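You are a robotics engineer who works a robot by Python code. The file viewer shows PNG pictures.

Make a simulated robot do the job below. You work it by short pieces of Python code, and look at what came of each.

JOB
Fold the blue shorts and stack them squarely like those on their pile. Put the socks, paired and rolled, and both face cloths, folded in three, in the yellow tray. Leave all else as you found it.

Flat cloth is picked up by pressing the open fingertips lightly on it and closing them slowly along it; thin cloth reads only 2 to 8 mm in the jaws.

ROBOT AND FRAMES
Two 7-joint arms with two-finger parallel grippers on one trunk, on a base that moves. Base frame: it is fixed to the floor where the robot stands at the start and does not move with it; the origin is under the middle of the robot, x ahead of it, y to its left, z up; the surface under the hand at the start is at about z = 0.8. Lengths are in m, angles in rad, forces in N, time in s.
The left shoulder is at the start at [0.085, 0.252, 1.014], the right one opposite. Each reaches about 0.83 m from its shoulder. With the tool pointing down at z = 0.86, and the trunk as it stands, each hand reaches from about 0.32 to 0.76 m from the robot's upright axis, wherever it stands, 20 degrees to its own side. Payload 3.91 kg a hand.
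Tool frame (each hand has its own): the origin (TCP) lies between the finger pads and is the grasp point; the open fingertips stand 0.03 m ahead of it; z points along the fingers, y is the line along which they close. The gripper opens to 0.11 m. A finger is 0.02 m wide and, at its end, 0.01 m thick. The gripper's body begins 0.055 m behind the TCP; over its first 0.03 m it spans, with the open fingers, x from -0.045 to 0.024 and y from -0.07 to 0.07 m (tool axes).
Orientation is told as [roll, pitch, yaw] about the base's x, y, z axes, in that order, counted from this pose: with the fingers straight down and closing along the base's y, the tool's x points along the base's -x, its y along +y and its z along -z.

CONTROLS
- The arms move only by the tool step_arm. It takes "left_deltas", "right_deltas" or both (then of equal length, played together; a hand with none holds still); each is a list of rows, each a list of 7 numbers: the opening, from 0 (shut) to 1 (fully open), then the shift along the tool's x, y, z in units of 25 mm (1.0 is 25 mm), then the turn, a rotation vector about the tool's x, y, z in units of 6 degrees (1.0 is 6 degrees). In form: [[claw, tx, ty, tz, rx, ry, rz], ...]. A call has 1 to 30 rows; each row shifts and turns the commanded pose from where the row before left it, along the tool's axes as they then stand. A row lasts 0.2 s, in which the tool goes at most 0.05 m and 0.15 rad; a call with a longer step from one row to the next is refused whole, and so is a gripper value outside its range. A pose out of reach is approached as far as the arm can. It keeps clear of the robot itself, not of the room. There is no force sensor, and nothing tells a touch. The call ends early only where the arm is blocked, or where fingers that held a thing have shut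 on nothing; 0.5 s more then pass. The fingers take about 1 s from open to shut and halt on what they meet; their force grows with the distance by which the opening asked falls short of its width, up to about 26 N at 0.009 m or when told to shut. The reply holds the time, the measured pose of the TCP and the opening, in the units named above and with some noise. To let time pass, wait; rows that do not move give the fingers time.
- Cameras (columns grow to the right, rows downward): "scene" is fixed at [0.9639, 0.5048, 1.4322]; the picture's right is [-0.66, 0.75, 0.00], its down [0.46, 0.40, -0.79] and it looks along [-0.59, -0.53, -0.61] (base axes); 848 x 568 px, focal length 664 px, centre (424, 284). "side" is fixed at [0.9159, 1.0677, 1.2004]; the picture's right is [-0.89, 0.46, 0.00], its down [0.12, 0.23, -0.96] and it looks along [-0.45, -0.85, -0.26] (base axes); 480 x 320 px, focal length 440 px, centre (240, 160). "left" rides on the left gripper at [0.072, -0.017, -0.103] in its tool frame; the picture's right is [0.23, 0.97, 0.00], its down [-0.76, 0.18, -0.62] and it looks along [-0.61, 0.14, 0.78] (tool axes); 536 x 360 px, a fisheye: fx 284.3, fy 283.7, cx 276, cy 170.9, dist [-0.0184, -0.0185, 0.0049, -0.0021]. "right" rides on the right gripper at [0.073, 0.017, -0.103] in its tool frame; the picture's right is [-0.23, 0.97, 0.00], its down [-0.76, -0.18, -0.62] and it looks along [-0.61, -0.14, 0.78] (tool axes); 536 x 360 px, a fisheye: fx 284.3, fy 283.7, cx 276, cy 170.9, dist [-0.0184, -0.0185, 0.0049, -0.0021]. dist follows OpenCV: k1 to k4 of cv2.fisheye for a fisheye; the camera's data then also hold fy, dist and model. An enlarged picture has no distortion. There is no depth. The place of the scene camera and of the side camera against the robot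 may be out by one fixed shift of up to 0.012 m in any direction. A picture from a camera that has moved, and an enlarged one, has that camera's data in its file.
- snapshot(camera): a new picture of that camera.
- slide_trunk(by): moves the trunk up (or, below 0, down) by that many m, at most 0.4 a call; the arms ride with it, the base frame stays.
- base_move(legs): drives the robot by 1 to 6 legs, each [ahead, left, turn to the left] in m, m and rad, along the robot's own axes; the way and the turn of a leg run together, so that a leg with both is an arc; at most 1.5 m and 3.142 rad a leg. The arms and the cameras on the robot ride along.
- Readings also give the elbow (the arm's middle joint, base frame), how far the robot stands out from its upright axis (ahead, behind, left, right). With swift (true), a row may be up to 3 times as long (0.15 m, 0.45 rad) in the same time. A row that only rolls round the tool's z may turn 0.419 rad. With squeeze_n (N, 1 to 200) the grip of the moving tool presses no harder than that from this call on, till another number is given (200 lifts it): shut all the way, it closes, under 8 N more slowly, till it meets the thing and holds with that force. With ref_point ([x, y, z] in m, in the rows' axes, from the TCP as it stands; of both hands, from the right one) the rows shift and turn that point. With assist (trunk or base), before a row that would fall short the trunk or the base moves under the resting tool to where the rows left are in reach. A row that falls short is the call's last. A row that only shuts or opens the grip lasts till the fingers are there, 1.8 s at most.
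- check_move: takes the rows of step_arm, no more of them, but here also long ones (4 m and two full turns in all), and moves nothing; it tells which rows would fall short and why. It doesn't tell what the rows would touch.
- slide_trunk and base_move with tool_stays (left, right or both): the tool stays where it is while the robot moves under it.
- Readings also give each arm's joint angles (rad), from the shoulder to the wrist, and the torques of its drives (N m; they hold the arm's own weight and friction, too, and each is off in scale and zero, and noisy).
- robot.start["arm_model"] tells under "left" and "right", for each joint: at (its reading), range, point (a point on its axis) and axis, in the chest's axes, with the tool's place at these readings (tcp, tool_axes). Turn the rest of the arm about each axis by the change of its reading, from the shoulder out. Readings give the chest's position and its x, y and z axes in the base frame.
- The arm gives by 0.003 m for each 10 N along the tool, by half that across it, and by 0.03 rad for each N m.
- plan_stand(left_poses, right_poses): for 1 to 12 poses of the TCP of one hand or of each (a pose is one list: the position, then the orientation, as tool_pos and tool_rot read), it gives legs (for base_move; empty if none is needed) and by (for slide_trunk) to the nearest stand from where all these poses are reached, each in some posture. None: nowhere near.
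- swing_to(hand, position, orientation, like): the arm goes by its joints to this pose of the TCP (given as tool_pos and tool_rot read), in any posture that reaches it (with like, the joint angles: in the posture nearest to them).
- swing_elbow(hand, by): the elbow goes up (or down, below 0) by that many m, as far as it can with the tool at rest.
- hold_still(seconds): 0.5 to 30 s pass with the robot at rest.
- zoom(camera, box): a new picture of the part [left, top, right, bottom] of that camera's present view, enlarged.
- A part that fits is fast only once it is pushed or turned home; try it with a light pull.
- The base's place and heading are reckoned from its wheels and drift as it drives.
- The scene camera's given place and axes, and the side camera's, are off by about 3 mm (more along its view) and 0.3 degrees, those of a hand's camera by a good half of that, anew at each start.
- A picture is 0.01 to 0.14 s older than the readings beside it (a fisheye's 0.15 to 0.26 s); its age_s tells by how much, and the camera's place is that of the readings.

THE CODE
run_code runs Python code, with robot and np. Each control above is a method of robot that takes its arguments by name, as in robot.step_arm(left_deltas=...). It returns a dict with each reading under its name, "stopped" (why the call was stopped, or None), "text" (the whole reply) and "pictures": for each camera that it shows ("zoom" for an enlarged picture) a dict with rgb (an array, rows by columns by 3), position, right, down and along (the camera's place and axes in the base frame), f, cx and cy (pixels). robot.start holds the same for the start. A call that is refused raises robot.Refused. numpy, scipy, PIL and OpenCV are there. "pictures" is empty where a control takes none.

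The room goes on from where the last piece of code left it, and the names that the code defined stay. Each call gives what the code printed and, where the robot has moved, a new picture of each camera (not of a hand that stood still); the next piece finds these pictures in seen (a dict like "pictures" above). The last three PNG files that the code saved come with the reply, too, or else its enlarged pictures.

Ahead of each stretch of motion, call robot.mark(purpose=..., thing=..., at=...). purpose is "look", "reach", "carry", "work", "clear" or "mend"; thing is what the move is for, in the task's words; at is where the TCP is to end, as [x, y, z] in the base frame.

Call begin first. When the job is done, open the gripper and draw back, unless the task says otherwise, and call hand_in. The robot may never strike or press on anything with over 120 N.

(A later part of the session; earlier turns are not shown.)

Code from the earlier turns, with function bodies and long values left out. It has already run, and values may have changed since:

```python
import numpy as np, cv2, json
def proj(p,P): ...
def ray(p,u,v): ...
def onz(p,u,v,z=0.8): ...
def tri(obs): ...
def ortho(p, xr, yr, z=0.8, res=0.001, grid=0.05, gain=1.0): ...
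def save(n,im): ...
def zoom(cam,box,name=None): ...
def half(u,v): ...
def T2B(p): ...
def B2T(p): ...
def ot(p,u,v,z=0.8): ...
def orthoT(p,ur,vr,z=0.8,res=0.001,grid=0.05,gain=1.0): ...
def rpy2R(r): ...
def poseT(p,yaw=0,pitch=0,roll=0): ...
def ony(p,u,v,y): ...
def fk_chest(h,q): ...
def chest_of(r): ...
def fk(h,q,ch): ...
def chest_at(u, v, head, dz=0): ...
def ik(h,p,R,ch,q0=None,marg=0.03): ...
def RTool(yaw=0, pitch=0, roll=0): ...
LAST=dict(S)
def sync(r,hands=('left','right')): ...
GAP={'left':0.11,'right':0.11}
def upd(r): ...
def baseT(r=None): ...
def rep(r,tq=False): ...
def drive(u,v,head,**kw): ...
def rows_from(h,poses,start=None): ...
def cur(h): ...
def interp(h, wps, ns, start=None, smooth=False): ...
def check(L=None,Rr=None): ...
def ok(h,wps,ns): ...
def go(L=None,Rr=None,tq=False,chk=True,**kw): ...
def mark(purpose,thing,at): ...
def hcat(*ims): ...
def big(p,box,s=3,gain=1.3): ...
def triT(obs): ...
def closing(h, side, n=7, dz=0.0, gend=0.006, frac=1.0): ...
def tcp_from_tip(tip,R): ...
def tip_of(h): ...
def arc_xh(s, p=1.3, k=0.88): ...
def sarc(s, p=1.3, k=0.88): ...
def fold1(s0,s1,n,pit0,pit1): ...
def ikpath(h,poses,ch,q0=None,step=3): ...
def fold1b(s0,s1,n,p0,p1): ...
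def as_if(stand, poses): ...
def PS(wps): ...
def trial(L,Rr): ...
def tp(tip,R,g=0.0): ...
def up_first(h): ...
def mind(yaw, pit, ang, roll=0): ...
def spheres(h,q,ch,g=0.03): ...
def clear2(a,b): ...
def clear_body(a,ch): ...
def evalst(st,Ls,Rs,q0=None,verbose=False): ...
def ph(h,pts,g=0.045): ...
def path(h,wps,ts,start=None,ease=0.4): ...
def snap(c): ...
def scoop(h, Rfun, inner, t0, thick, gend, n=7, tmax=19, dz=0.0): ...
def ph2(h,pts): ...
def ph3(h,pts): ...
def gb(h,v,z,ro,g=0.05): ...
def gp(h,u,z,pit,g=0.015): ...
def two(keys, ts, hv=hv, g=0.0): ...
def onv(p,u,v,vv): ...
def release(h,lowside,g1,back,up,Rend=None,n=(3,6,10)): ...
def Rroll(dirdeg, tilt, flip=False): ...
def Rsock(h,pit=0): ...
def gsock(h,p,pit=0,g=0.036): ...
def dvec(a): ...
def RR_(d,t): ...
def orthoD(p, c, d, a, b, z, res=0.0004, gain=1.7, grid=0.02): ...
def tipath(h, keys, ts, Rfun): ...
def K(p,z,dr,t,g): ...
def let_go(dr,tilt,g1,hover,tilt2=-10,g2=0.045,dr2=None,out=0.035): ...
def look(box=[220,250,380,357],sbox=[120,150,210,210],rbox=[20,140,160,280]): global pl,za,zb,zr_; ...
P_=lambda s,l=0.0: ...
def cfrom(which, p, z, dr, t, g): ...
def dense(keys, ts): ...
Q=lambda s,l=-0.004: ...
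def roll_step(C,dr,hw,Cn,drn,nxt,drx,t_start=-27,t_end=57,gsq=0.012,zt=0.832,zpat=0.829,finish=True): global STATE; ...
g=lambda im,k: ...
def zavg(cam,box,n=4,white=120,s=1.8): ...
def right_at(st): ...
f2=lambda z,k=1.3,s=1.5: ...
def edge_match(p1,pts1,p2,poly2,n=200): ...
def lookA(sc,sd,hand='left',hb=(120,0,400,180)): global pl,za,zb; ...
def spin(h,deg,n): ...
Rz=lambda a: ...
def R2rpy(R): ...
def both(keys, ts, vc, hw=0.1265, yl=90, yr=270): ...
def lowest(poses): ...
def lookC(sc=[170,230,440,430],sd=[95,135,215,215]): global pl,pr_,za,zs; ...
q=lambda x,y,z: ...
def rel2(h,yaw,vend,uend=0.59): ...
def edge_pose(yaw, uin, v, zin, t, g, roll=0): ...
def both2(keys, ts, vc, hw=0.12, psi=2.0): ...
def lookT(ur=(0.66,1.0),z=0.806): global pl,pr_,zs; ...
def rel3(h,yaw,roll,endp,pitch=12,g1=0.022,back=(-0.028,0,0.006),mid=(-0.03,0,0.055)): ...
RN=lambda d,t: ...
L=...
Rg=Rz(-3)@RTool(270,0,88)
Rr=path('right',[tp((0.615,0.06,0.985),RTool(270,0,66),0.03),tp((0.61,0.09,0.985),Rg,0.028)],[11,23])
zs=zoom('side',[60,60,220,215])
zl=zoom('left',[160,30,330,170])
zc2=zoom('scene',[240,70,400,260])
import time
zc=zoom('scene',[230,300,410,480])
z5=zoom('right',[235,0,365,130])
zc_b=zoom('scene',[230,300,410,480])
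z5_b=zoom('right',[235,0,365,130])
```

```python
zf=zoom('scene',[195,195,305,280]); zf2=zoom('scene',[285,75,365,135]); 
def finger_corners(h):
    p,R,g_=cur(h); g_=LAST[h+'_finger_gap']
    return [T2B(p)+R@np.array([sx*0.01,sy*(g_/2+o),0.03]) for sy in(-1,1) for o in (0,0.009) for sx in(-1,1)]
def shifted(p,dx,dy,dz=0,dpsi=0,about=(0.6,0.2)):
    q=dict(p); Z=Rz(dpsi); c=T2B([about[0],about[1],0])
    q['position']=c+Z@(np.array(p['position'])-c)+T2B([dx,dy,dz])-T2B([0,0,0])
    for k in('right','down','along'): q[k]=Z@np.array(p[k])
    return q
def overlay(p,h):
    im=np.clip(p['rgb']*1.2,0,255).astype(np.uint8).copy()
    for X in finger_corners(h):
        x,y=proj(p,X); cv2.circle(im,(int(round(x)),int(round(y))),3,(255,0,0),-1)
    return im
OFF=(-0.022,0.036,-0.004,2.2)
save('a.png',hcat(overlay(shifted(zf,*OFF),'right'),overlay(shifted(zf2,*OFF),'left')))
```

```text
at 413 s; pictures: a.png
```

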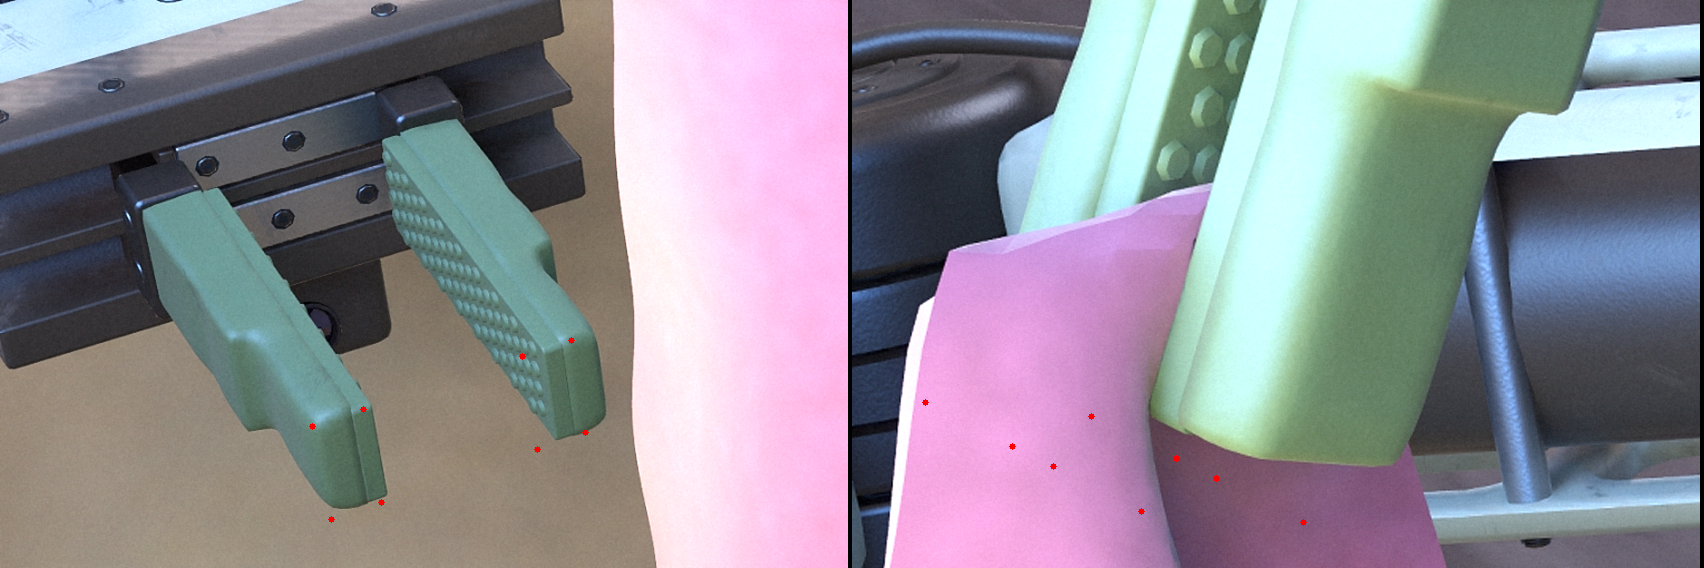

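```python
from scipy.optimize import least_squares
def nearest(p,h,px): 
    C=finger_corners(h); return min(C,key=lambda X:np.linalg.norm(np.array(proj(shifted(p,*OFF),X))-px))
obs=[(zf,nearest(zf,'right',a),b,1.0) for a,b in [((522,356),(545,350)),((537,449),(557,439)),((363,409),(368,403)),((381,502),(387,495))]]
obs+=[(zf2,nearest(zf2,'left',(a[0]-852,a[1])),(b[0]-852,b[1]),0.4) for a,b in [((1053,466),(1150,412)),((1141,511),(1245,460)),((1303,522),(1397,467))]]
s_=least_squares(lambda x:np.concatenate([w*(np.array(proj(shifted(p,x[0],x[1],x[2],2.2),X))-b) for p,X,b,w in obs]+[[300*(x[2]+0.004)]]),OFF[:3],x_scale=0.01)
print(s_.x.round(4),s_.fun.round(0)); OFF=(*s_.x,2.2)
zcs=shifted(zc,*OFF)
print('corner',triT([(zcs,346/1.2,239/1.2),(z5,(1413-1022)/1.27,246/1.27)]))
print('bottom',triT([(zcs,829/1.2,650/1.2),(z5,(1240-1022)/1.27,650/1.27)]))
print('lobe',triT([(zcs,351/1.2,290/1.2),(z5,(1432-1022)/1.27,487/1.27)]))
print('outer',triT([(zcs,402/1.2,490/1.2),(z5,(1463-1022)/1.27,225/1.27)]))
for v_ in(0.22,0.25,0.28): print(onv(z5,(1413-1022)/1.27,246/1.27,v_),onv(z5,(1370-1022)/1.27,250/1.27,v_))
```

```text
[-0.0248  0.0174 -0.0166] [ -0.   0.   3.   6.  13.   2.  12.   5. -12.  -5. -12.  -6.  -7.  -3.
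  -4.]
corner (array([0.6638, 0.2533, 0.9841]), array([0.0031, 0.0031]))
bottom (array([0.588 , 0.3356, 0.8451]), array([0.0038, 0.0038]))
lobe (array([0.6563, 0.2253, 0.9383]), array([0.002, 0.002]))
outer (array([0.6862, 0.3193, 0.969 ]), array([0.0018, 0.0018]))
[0.656 0.22  0.993] [0.647 0.22  0.995]
[0.66  0.25  0.986] [0.651 0.25  0.987]
[0.664 0.28  0.978] [0.654 0.28  0.979]
at 413 s; pictures: none, as the robot has not moved
```

```python
Rg=Rz(8)@RTool(270,0,92)
Rr=path('right',[tp((0.66,0.15,0.987),Rz(5)@RTool(270,0,91),0.026),tp((0.675,0.203,0.988),Rg,0.025)],[4,8])
print(trial(None,Rr)); mark('reach','purple face cloth',B2T(Rr[-1][0])); r=go(None,Rr)
time.sleep(3)
z6=zoom('right',[215,40,345,170]); zc=zoom('scene',[200,300,350,420]); save('a.png',hcat(f2(z6,1.5,1.27),f2(zc,1.3,1.2)))
```

```text
every row is in reach
t=415.0 stop=None base=[0.0799 0.1712 0.5781] chest=[0.145 0.169 1.023]
 l T=[0.6076 0.2901 1.2526] gap=0.0042 err(mm)=[0.3 0.1 0.4] rot=0.2 q=[ 2.97  0.31 -1.46  1.15 -1.34  1.9   1.24]
 r T=[0.6793 0.1742 0.9874] gap=0.0255 err(mm)=[0.1 0.9 0.4] rot=0.3 q=[ 1.91  0.47 -1.19  1.3  -0.38  0.95 -1.38]
at 416 s; pictures: scene, right, side, a.png
```

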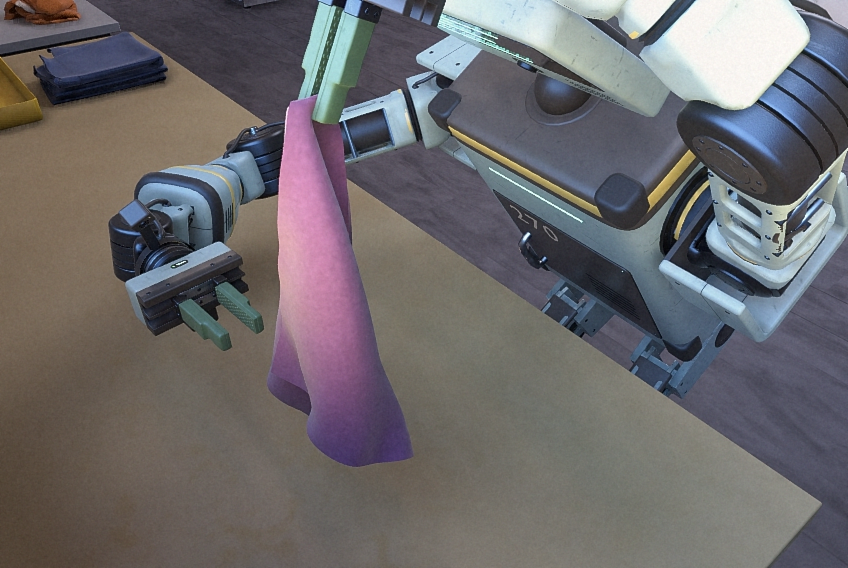

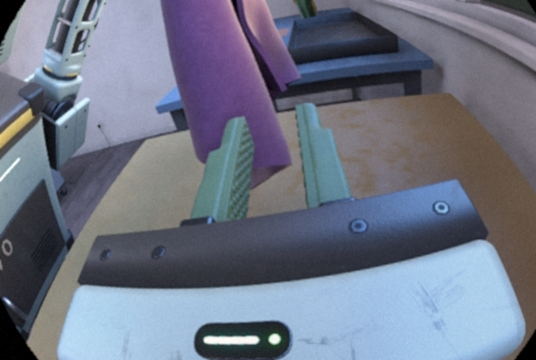

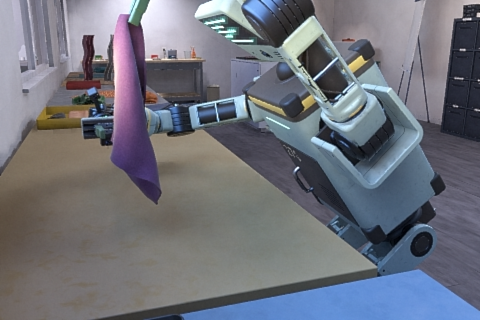

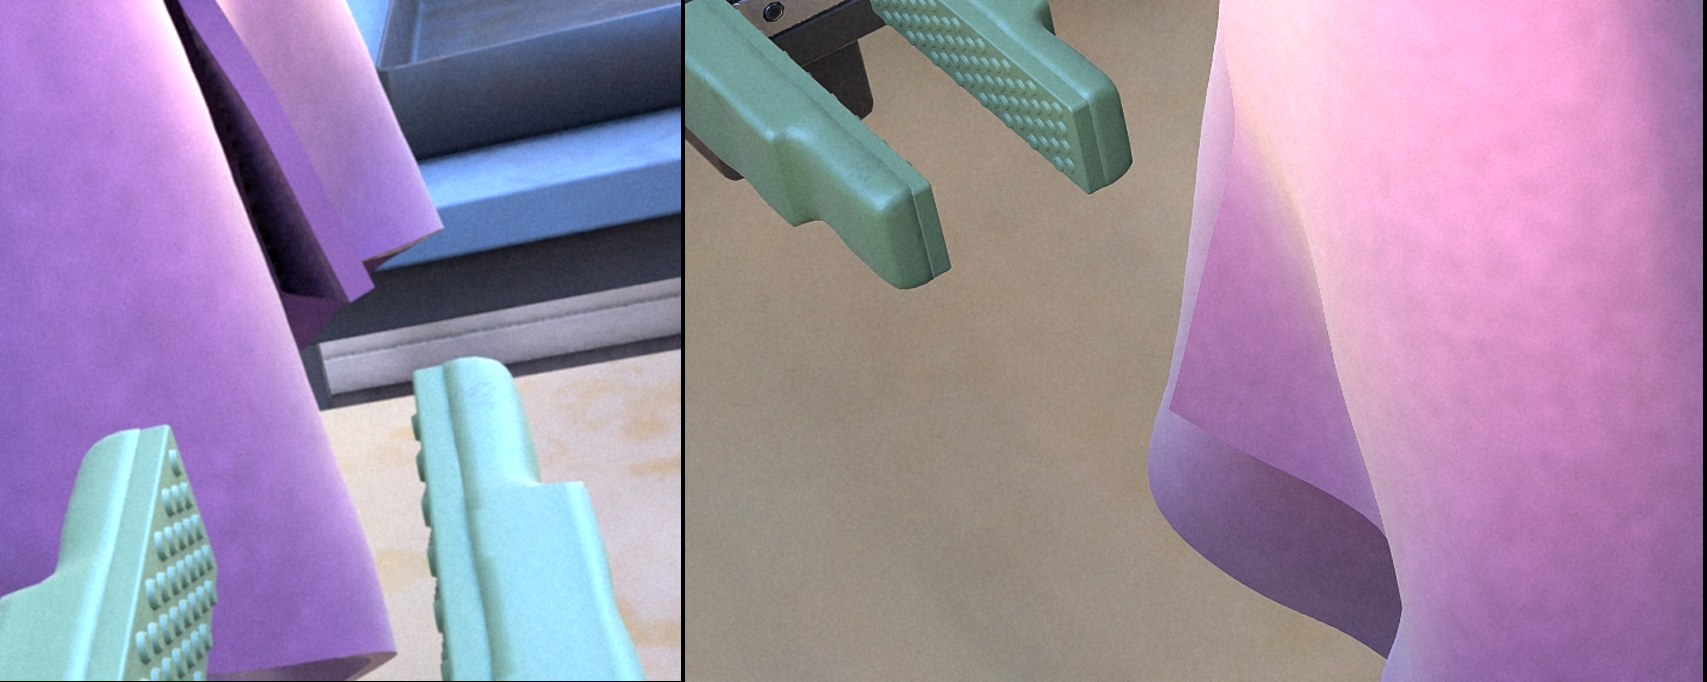

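```python
zcs=shifted(zc,*OFF)
cP2,e=triT([(zcs,(1171-685)/1.2,408/1.2),(z6,362/1.27,294/1.27)]); print('corner',cP2,e)
print('check finger',triT([(zcs,(931-685)/1.2,184/1.2),(z6,414/1.27,372/1.27)]),[np.round(B2T(X),4) for X in finger_corners('right')[4:6]],[np.round(B2T(X),4) for X in finger_corners('right')[0:2]])
for v_ in(0.25,0.26,0.27,0.28): print(onv(z6,362/1.27,294/1.27,v_),onv(z6,300/1.27,160/1.27,v_),'lobe',onv(z6,280/1.27,295/1.27,v_-0.02))
print(0.0043*z6['f']/(30/1.27),B2T(z6['position']))
```

```text
corner [0.6745 0.2606 0.9854] [0.0023 0.0023]
check finger (array([0.6888, 0.2027, 0.9982]), array([0.0011, 0.0011])) [array([0.6876, 0.2051, 0.978 ]), array([0.6877, 0.2044, 0.998 ])] [array([0.6623, 0.2016, 0.978 ]), array([0.6624, 0.2009, 0.998 ])]
[0.675 0.25  0.99 ] [0.67  0.25  1.009] lobe [0.668 0.23  0.999]
[0.673 0.26  0.986] [0.668 0.26  1.007] lobe [0.666 0.24  0.996]
[0.67  0.27  0.983] [0.666 0.27  1.004] lobe [0.663 0.25  0.992]
[0.668 0.28  0.979] [0.664 0.28  1.001] lobe [0.66  0.26  0.988]
0.19175391333333336 [0.7107562  0.07207545 1.0566    ]
at 416 s; pictures: none, as the robot has not moved
```

```python
ims=[]
r=upd(robot.hold_still(seconds=4))
for i in range(4):
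    z_=zoom('right',[215,40,345,170]); ims.append(f2(z_,1.5,0.75))
    if i<3: r=upd(robot.hold_still(seconds=0.5))
save('a.png',hcat(*ims)); print(r['time_s'])
```

```text
421.3
at 421 s; pictures: scene, side, a.png
```

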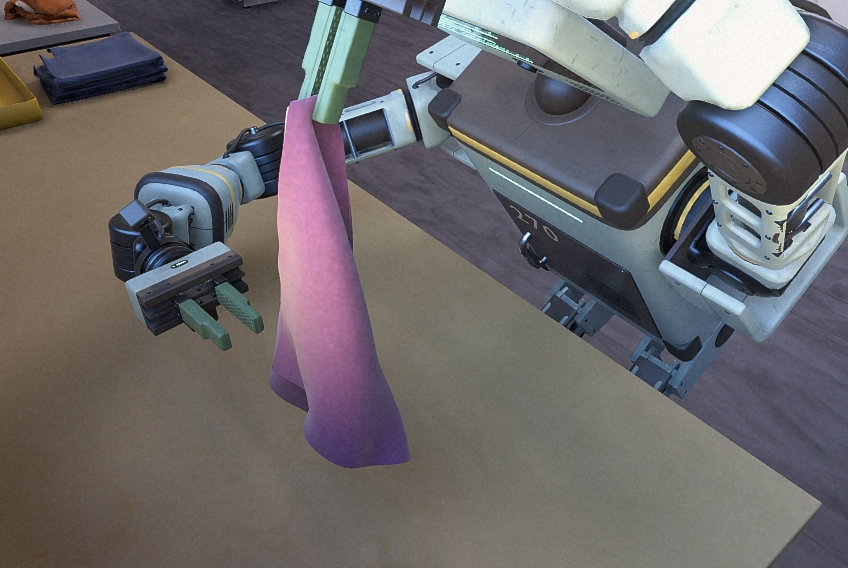

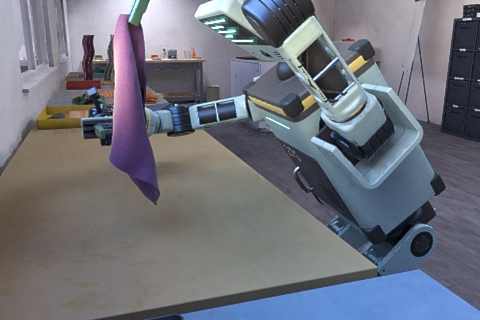

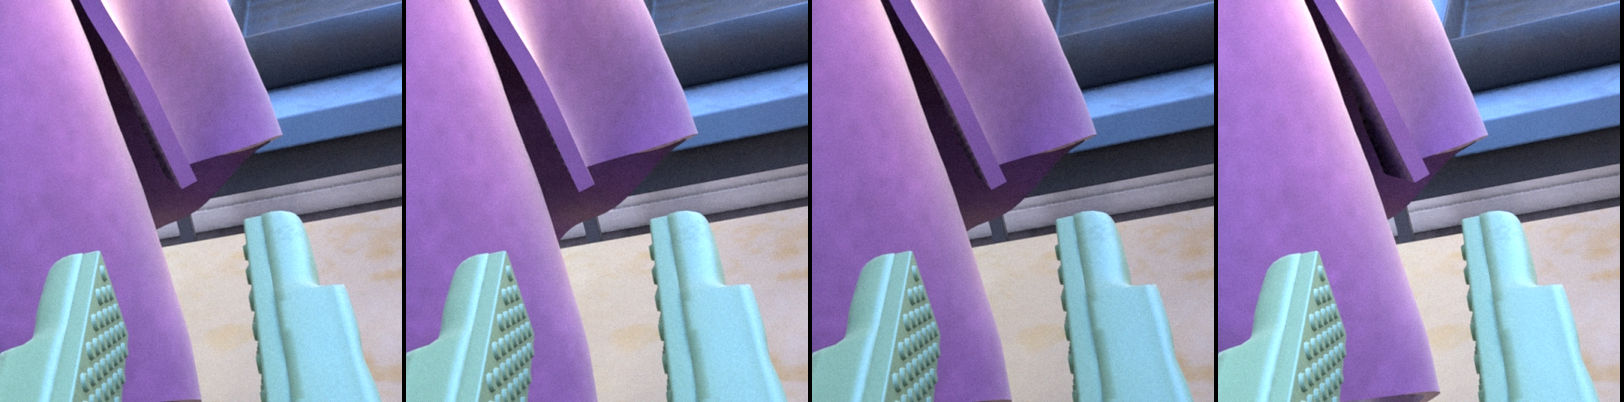

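```python
Rg=Rz(24)@RTool(270,0,93)
Rr=path('right',[tp((0.690,0.226,0.989),Rg,0.03),tp((0.6695,0.273,0.989),Rg,0.03)],[4,9])
print(trial(None,Rr)); mark('reach','purple face cloth',B2T(Rr[-1][0])); r=go(None,Rr)
z6=zoom('right',[215,60,345,190]); zc=zoom('scene',[200,300,350,420]); save('a.png',hcat(f2(z6,1.5,1.27),f2(zc,1.3,1.2)))
```

```text
every row is in reach
t=423.7 stop=None base=[0.0799 0.1712 0.5781] chest=[0.145 0.169 1.024]
 l T=[0.6075 0.2901 1.2525] gap=0.0042 err(mm)=[0.2 0.1 0.3] rot=0.2 q=[ 2.96  0.31 -1.46  1.16 -1.34  1.9   1.24]
 r T=[0.6818 0.2462 0.9882] gap=0.0287 err(mm)=[0.1 0.6 0.8] rot=0.1 q=[ 2.    0.11 -1.23  0.78 -0.32  1.35 -1.49]
at 424 s; pictures: scene, right, side, a.png
```

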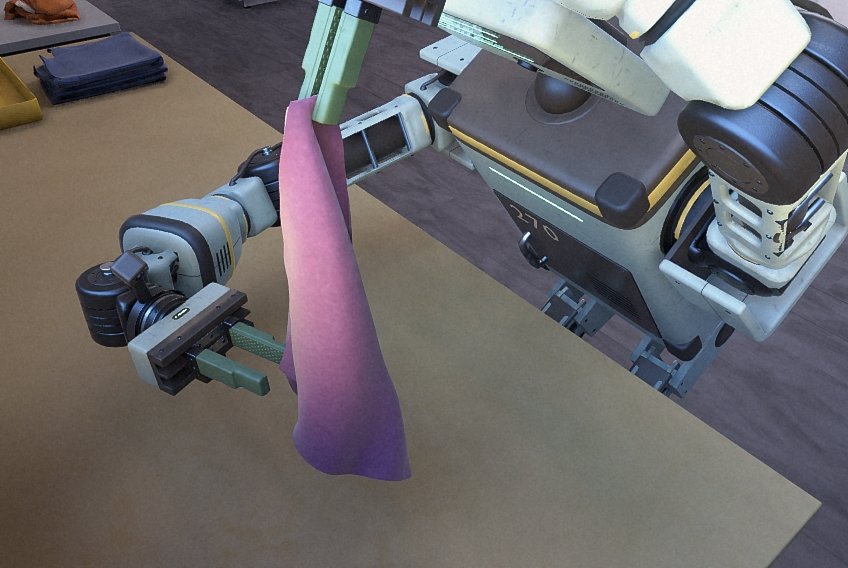

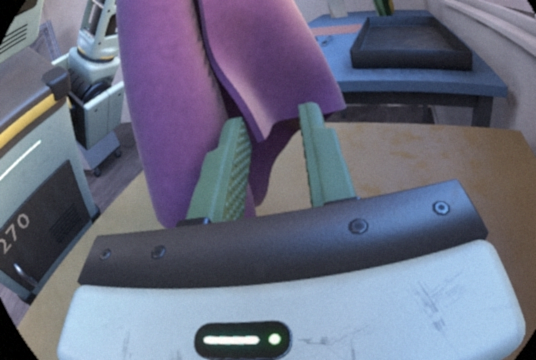

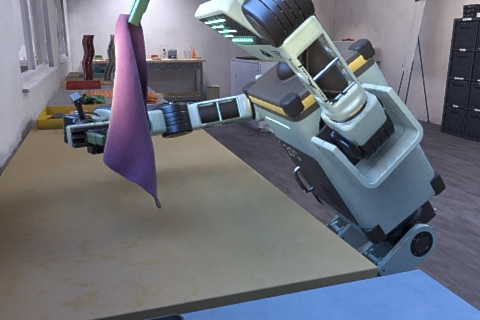

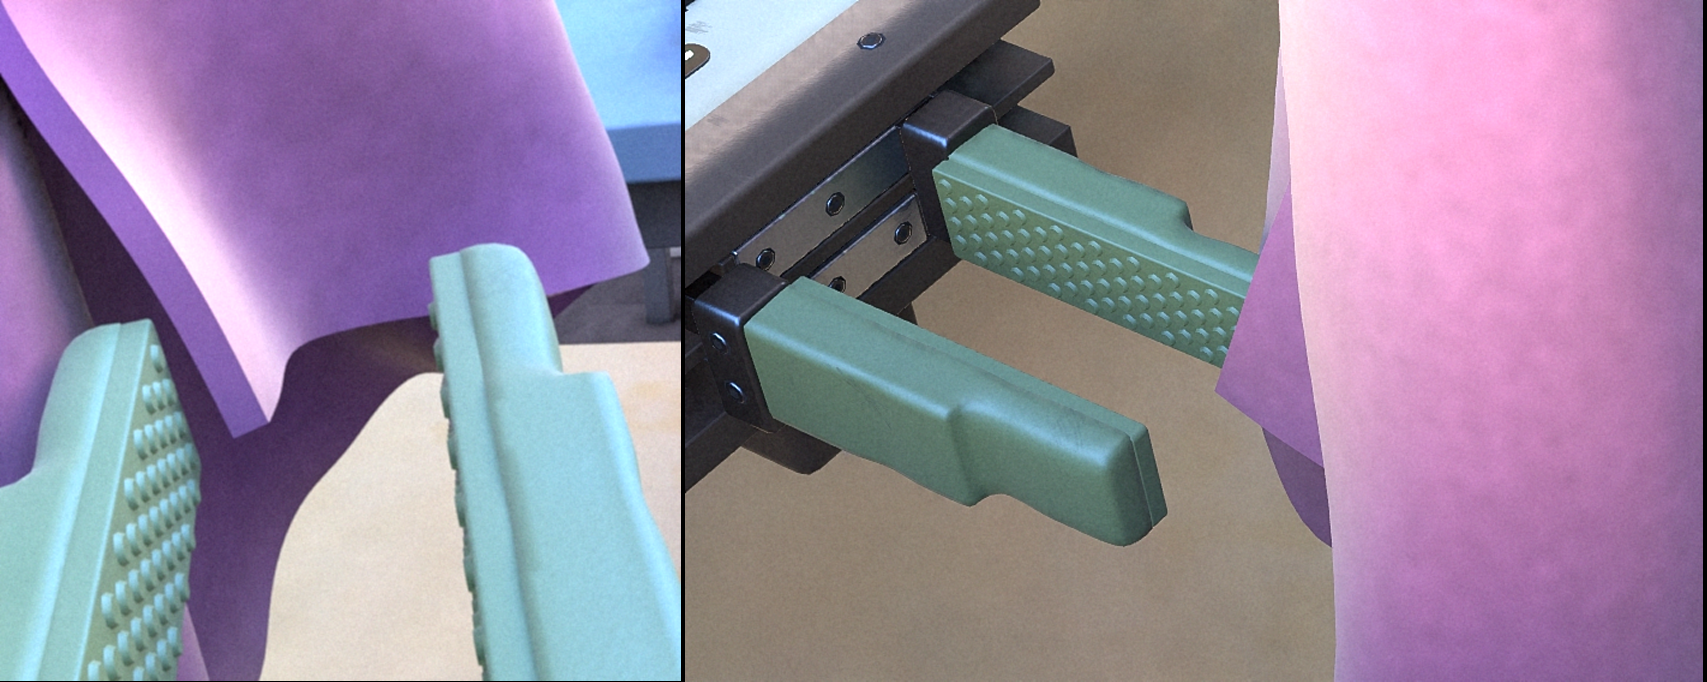

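```python
zcs=shifted(zc,*OFF)
c_,e=triT([(zcs,(1216-685)/1.2,392/1.2),(z6,268/1.27,424/1.27)])
f_,e2=triT([(zcs,(1146-685)/1.2,426/1.2),(z6,430/1.27,258/1.27)])
p,R,g_=cur('right'); tl=lambda X:(R.T@(T2B(X)-T2B(p))).round(4)
print(c_,e,tl(c_),'finger',tl(f_),e2)
```

```text
[0.6688 0.2633 0.9872] [0.0013 0.0013] [-0.0013 -0.0046  0.0213] finger [0.0106 0.0153 0.0268] [0.0014 0.0014]
at 424 s; pictures: none, as the robot has not moved
```

```python
zt=B2T(R[:,2]); y_=B2T(R[:,1]); y_=y_*np.sign(-y_[0])
p1=p+zt*0.013+[0,0,0.002]
Rr=[(T2B(p+(p1-p)*0.5),R,0.03),(T2B(p1),R,0.029)]
for gi in (0.023,0.017,0.011,0.004,0.0,0.0): Rr.append((T2B(p1+y_*(0.029-max(gi,0.004))/2*0.75+zt*0.002),R,gi))
mark('reach','purple face cloth',B2T(Rr[-1][0])); r=go(None,Rr)
z6=zoom('right',[215,60,345,190]); zc=zoom('scene',[200,300,350,420]); save('a.png',hcat(f2(z6,1.5,1.27),f2(zc,1.3,1.2)))
```

```text
t=426.0 stop=None base=[0.0799 0.1712 0.5781] chest=[0.145 0.169 1.024]
 l T=[0.6075 0.29   1.2526] gap=0.0042 err(mm)=[0.2 0.  0.4] rot=0.2 q=[ 2.96  0.31 -1.46  1.15 -1.34  1.9   1.24]
 r T=[0.667  0.256  0.9904] gap=0.0032 err(mm)=[-0.   0.5  0.2] rot=0.3 q=[ 1.99  0.14 -1.23  0.89 -0.34  1.27 -1.46]
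at 426 s; pictures: scene, right, side, a.png
```

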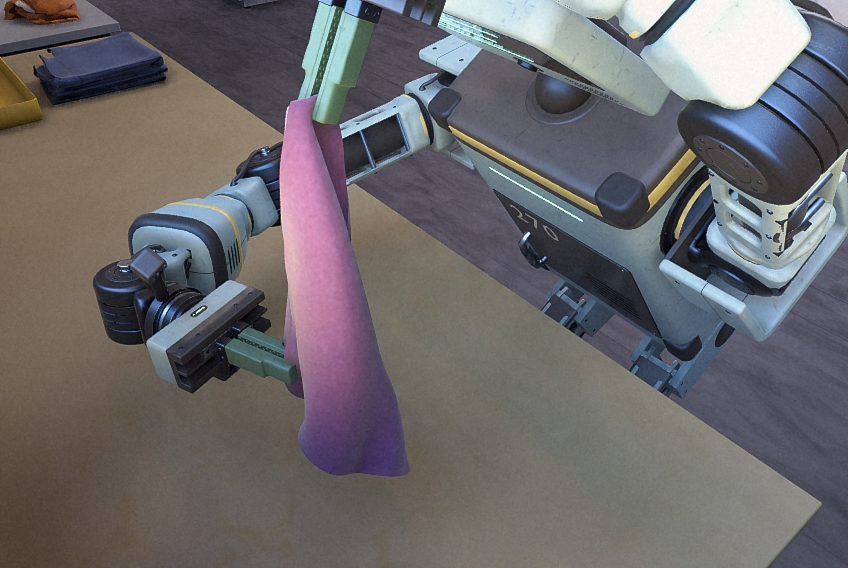

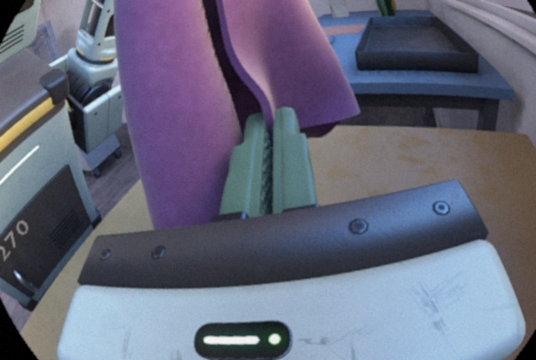

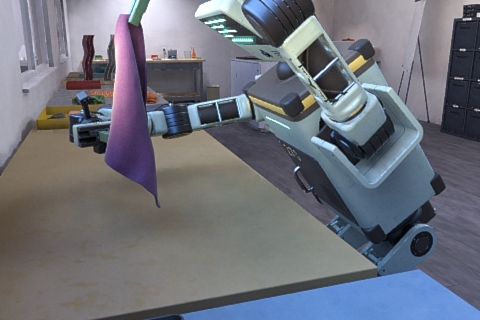

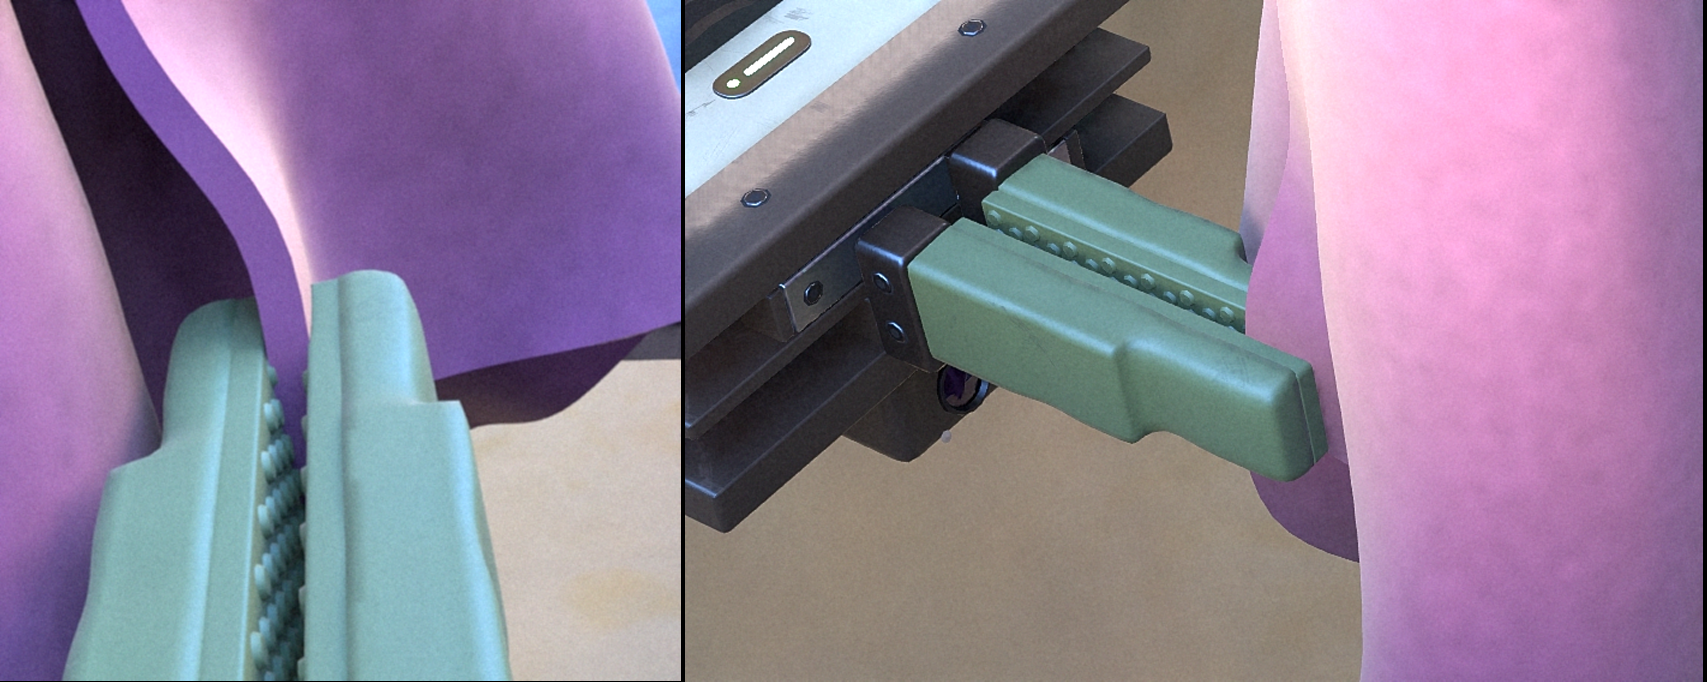

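```python
GAP['right']=0.0
L=path('left',[tp((0.615,0.295,1.205),RTool(166,20,-3)),tp((0.58,0.298,1.17),RTool(126,12,-12)),tp((0.55,0.298,1.14),RTool(90,5,-22))],[5,11,17])
Rr=path('right',[tp((0.66,0.19,1.005),Rz(15)@RTool(270,0,74)),tp((0.61,0.09,1.06),Rz(6)@RTool(270,0,44)),tp((0.55,0.045,1.14),RTool(270,5,12))],[5,11,17])
print([round(float(np.linalg.norm(a[0]+0.03*a[1][:,2]-b[0]-0.03*b[1][:,2])),3) for a,b in zip(L,Rr)])
print(evalst(tuple(baseT()),L,Rr),trial(L,Rr))
mark('work','purple face cloth',B2T(Rr[-1][0])); r=go(L,Rr)
za=zoom('scene',[150,40,510,440],'a.png'); zs=zoom('side',[90,30,240,200]); save('b.png',f2(zs,1.3,2.4))
```

```text
[0.234, 0.231, 0.23, 0.229, 0.23, 0.231, 0.231, 0.232, 0.234, 0.236, 0.237, 0.237, 0.238, 0.24, 0.243, 0.248, 0.253]
[0.    0.144 0.218 1.01 ] every row is in reach
t=431.4 stop=None base=[0.0799 0.1712 0.5781] chest=[0.145 0.169 1.023]
 l T=[0.5474 0.3101 1.1678] gap=0.0042 err(mm)=[-0.   0.9  0.1] rot=0.4 q=[ 2.59  0.58 -1.08  1.54 -1.09  1.86 -0.34]
 r T=[0.5473 0.0393 1.1689] gap=0.0028 err(mm)=[-0.1  0.5 -0.3] rot=0.2 q=[ 2.85  0.56 -1.45  1.5  -0.97  1.82 -0.42]
at 432 s; pictures: scene, right, left, side, a.png, b.png
```

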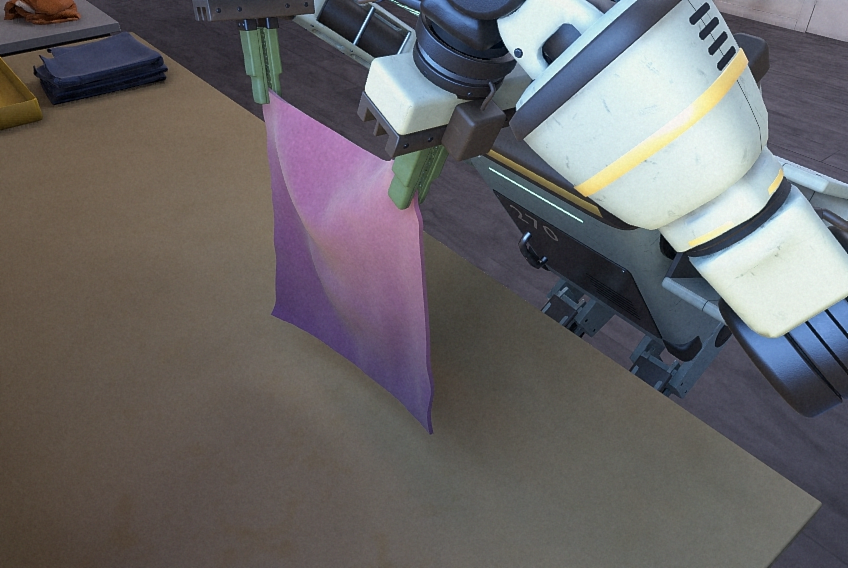

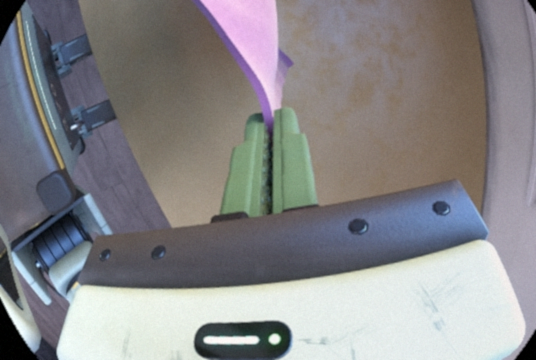

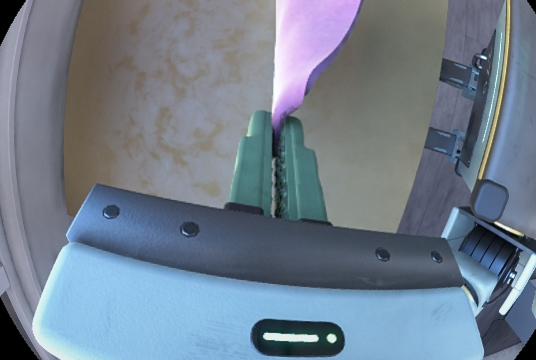

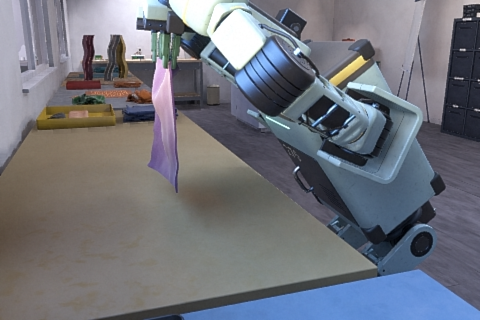

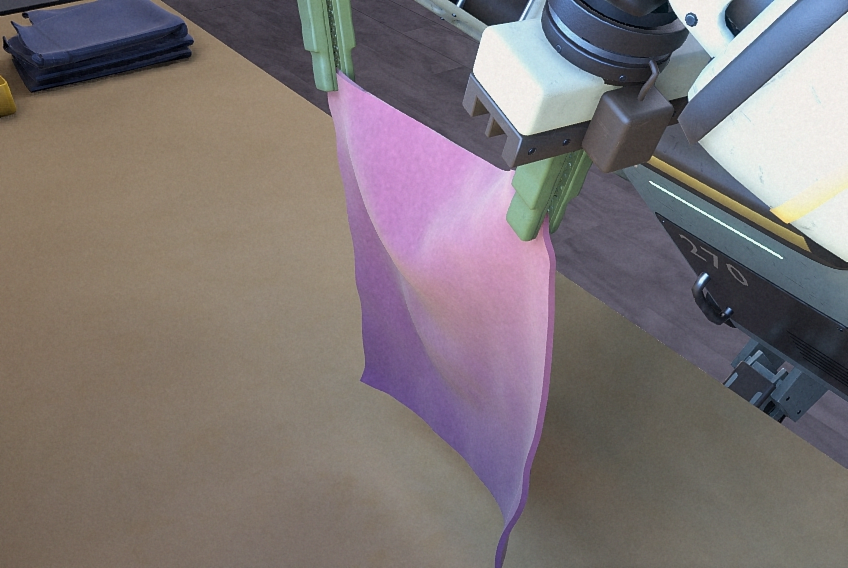

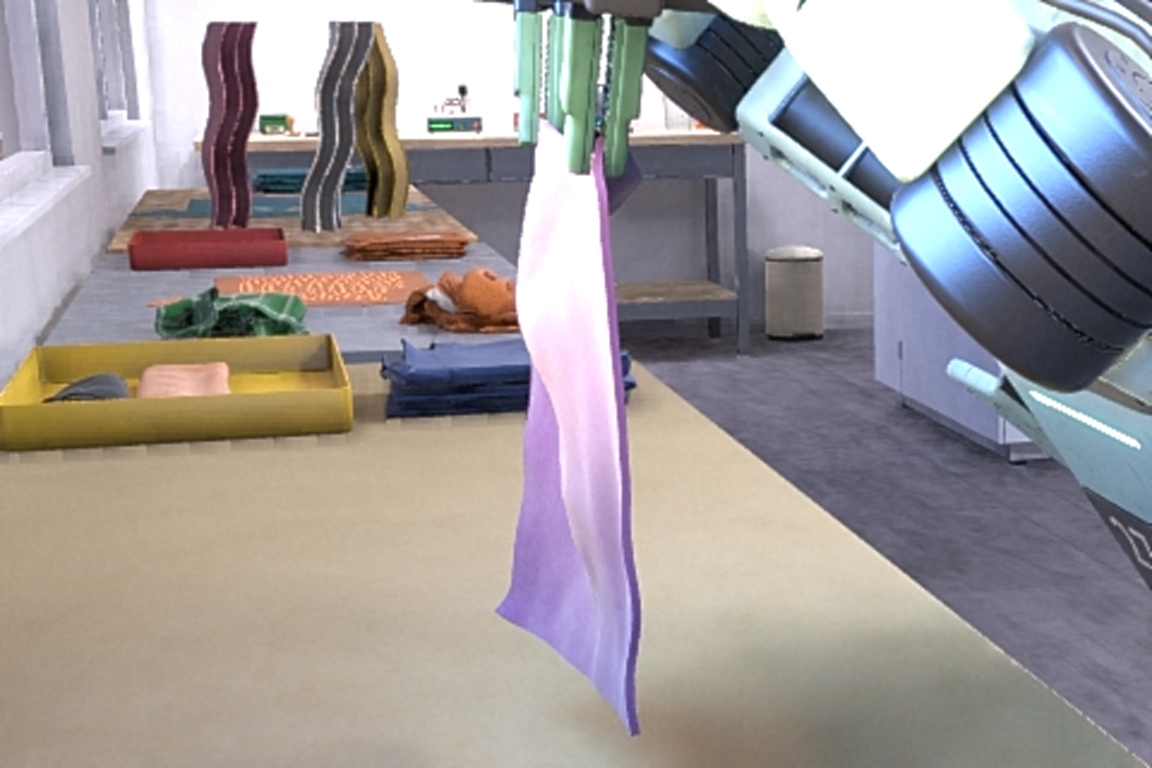

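```python
print(onv(zs,590/2.4,172/2.4,0.275),onv(zs,635/2.4,735/2.4,0.29),onv(zs,535/2.4,143/2.4,0.02),onv(zs,497/2.4,610/2.4,0.01))
L,Rr=both([(0.522,1.092,0,-22,12,0),(0.555,1.052,-5,-22,12,0),(0.628,0.99,-6,-22,12,0),(0.712,0.902,0,-20,10,0)],[2,5,9,15],0.171,hw=0.132)
print(evalst(tuple(baseT()),L,Rr),trial(L,Rr))
mark('work','purple face cloth',B2T(Rr[-1][0])); r=go(L,Rr)
pl=snap('left'); pr_=snap('right')
a=orthoT(pl,(0.49,0.76),(0.19,0.37),z=0.801,res=0.0005,grid=0.02,gain=1.5); b=orthoT(pr_,(0.49,0.76),(-0.02,0.16),z=0.801,res=0.0005,grid=0.02,gain=1.5)
save('o.png',hcat(a,b)); zs=zoom('side',[60,140,220,240]); save('b.png',f2(zs,1.3,2))
```

```text
[0.577 0.275 1.145] [0.569 0.29  0.875] [0.57  0.02  1.147] [0.605 0.01  0.866]
[0.    0.143 0.178 1.22 ] every row is in reach
t=438.4 stop=None base=[0.0799 0.1712 0.5781] chest=[0.144 0.169 1.026]
 l T=[0.7115 0.3131 0.9304] gap=0.0042 err(mm)=[-0.5 -0.2  0.2] rot=0.1 q=[ 2.2   0.46 -1.29  1.18 -1.4   1.61 -0.83]
 r T=[0.7115 0.0338 0.931 ] gap=0.0028 err(mm)=[-0.5  0.1 -0.5] rot=0.1 q=[ 2.42  0.43 -1.66  1.19 -1.25  1.54 -0.79]
at 438 s; pictures: scene, right, left, side, o.png, b.png
```

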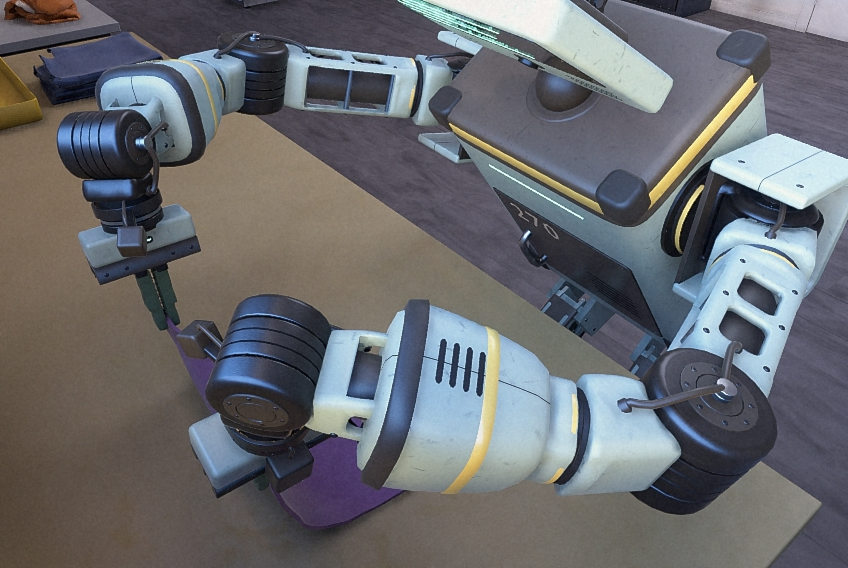

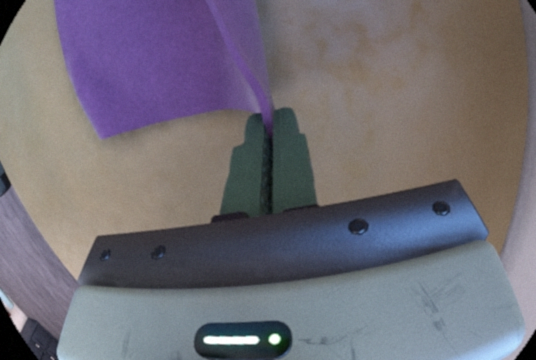

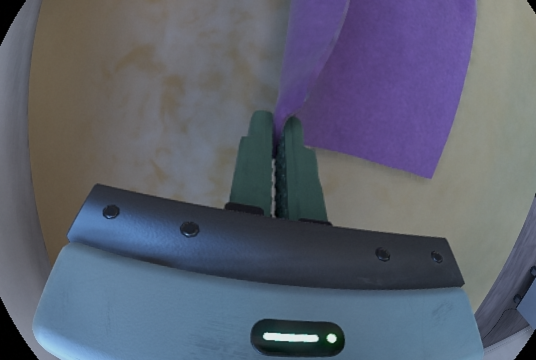

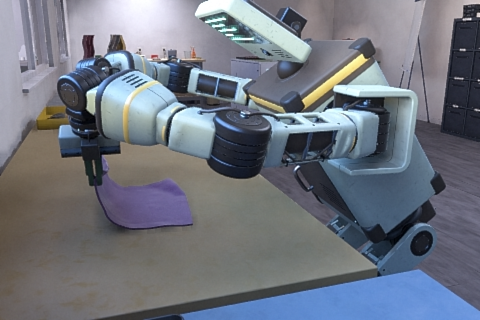

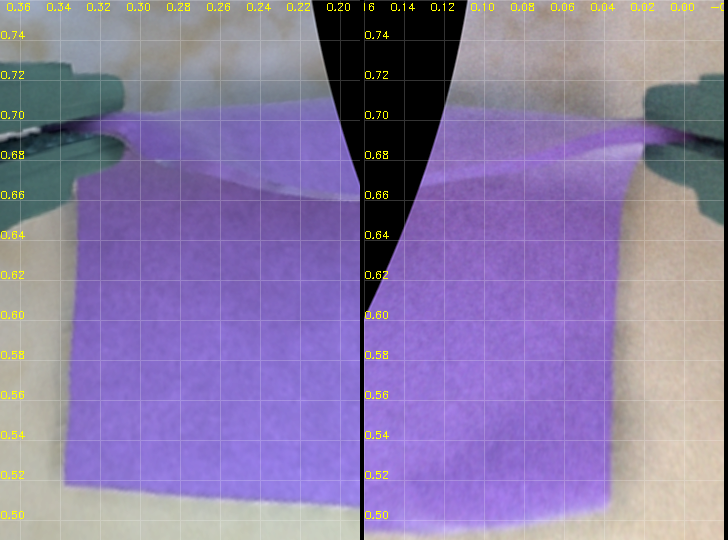

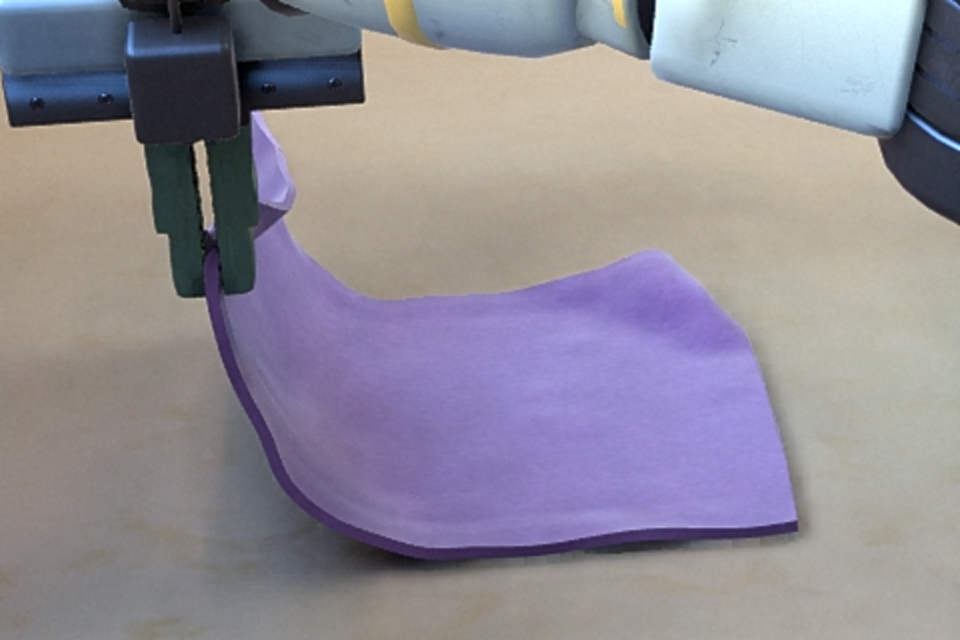

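```python
zr=zoom('right',[50,70,170,170]); zs3=zoom('side',[140,165,200,205]); save('a.png',hcat(f2(zr,1.4,1.2),f2(zs3,1.3,2)))
```

```text
at 438 s; pictures: a.png
```

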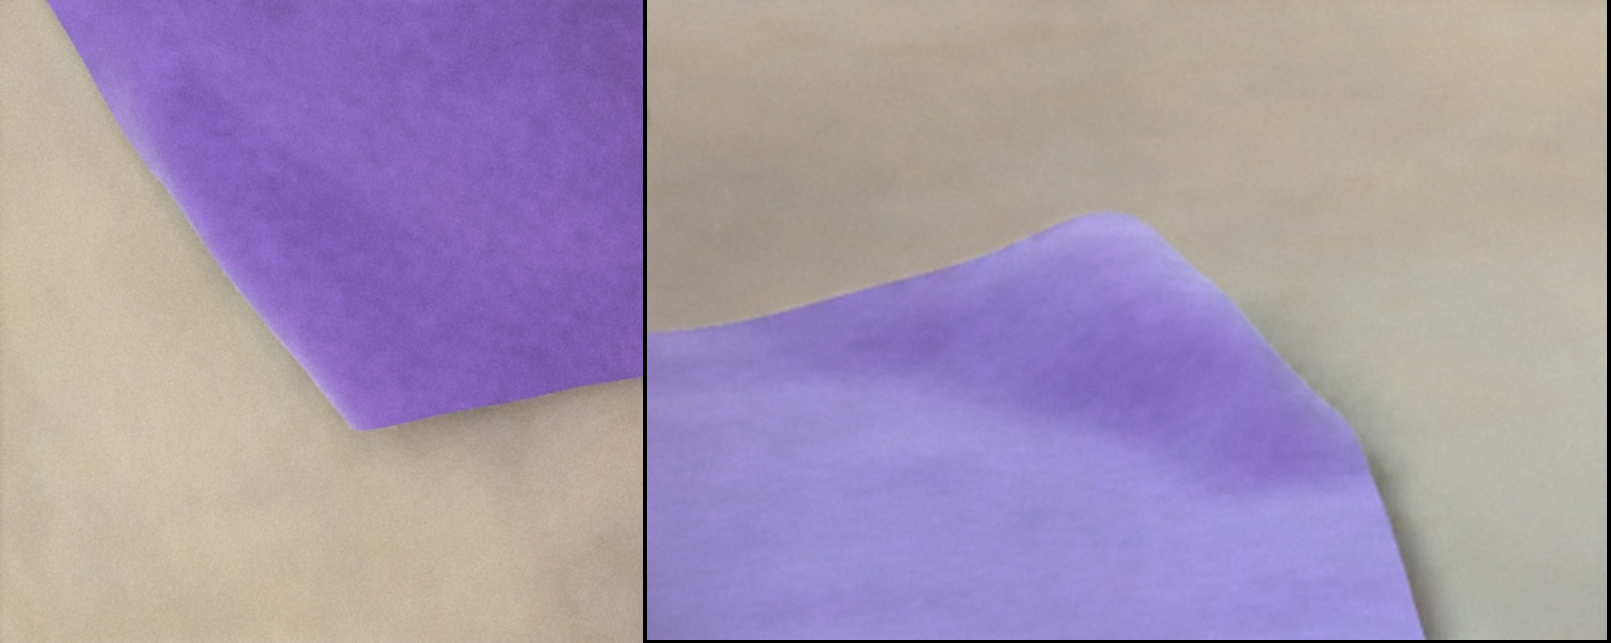

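```python
L=path('left',[tp((0.703,0.305,0.872),RTool(90,16,-17)),tp((0.668,0.308,0.843),RTool(90,34,-14)),tp((0.628,0.309,0.817),RTool(90,46,-12))],[3,6,11])
Rr=path('right',[tp((0.692,0.04,0.872),RTool(270,16,8)),tp((0.645,0.041,0.843),RTool(270,34,6)),tp((0.598,0.041,0.817),RTool(270,46,4))],[3,6,11])
print(evalst(tuple(baseT()),L,Rr),trial(L,Rr),lowest(L),lowest(Rr))
mark('work','purple face cloth',B2T(Rr[-1][0])); r=go(L,Rr)
lookC(sc=[170,310,470,550],sd=[70,150,220,250])
save('o.png',orthoT(shifted(za,*OFF),(0.46,0.76),(0.0,0.38),z=0.806-0.012,res=0.0005,grid=0.02,gain=1.5))
```

```text
[0.    0.104 0.088 1.356] every row is in reach 0.8161 0.8225
t=441.1 stop=None base=[0.0799 0.1712 0.5781] chest=[0.145 0.169 1.023]
 l T=[0.6058 0.3129 0.8373] gap=0.0042 err(mm)=[-0.6 -0.5 -0.1] rot=0.2 q=[ 2.    0.8  -1.53  2.27 -2.52  1.35  0.06]
 r T=[0.5763 0.04   0.8377] gap=0.0028 err(mm)=[-0.2  0.4 -0.1] rot=0.3 q=[ 2.37  0.68 -1.93  2.36 -2.45  1.41  0.32]
at 441 s; pictures: scene, right, left, side, z1.png, z2.png, o.png
```

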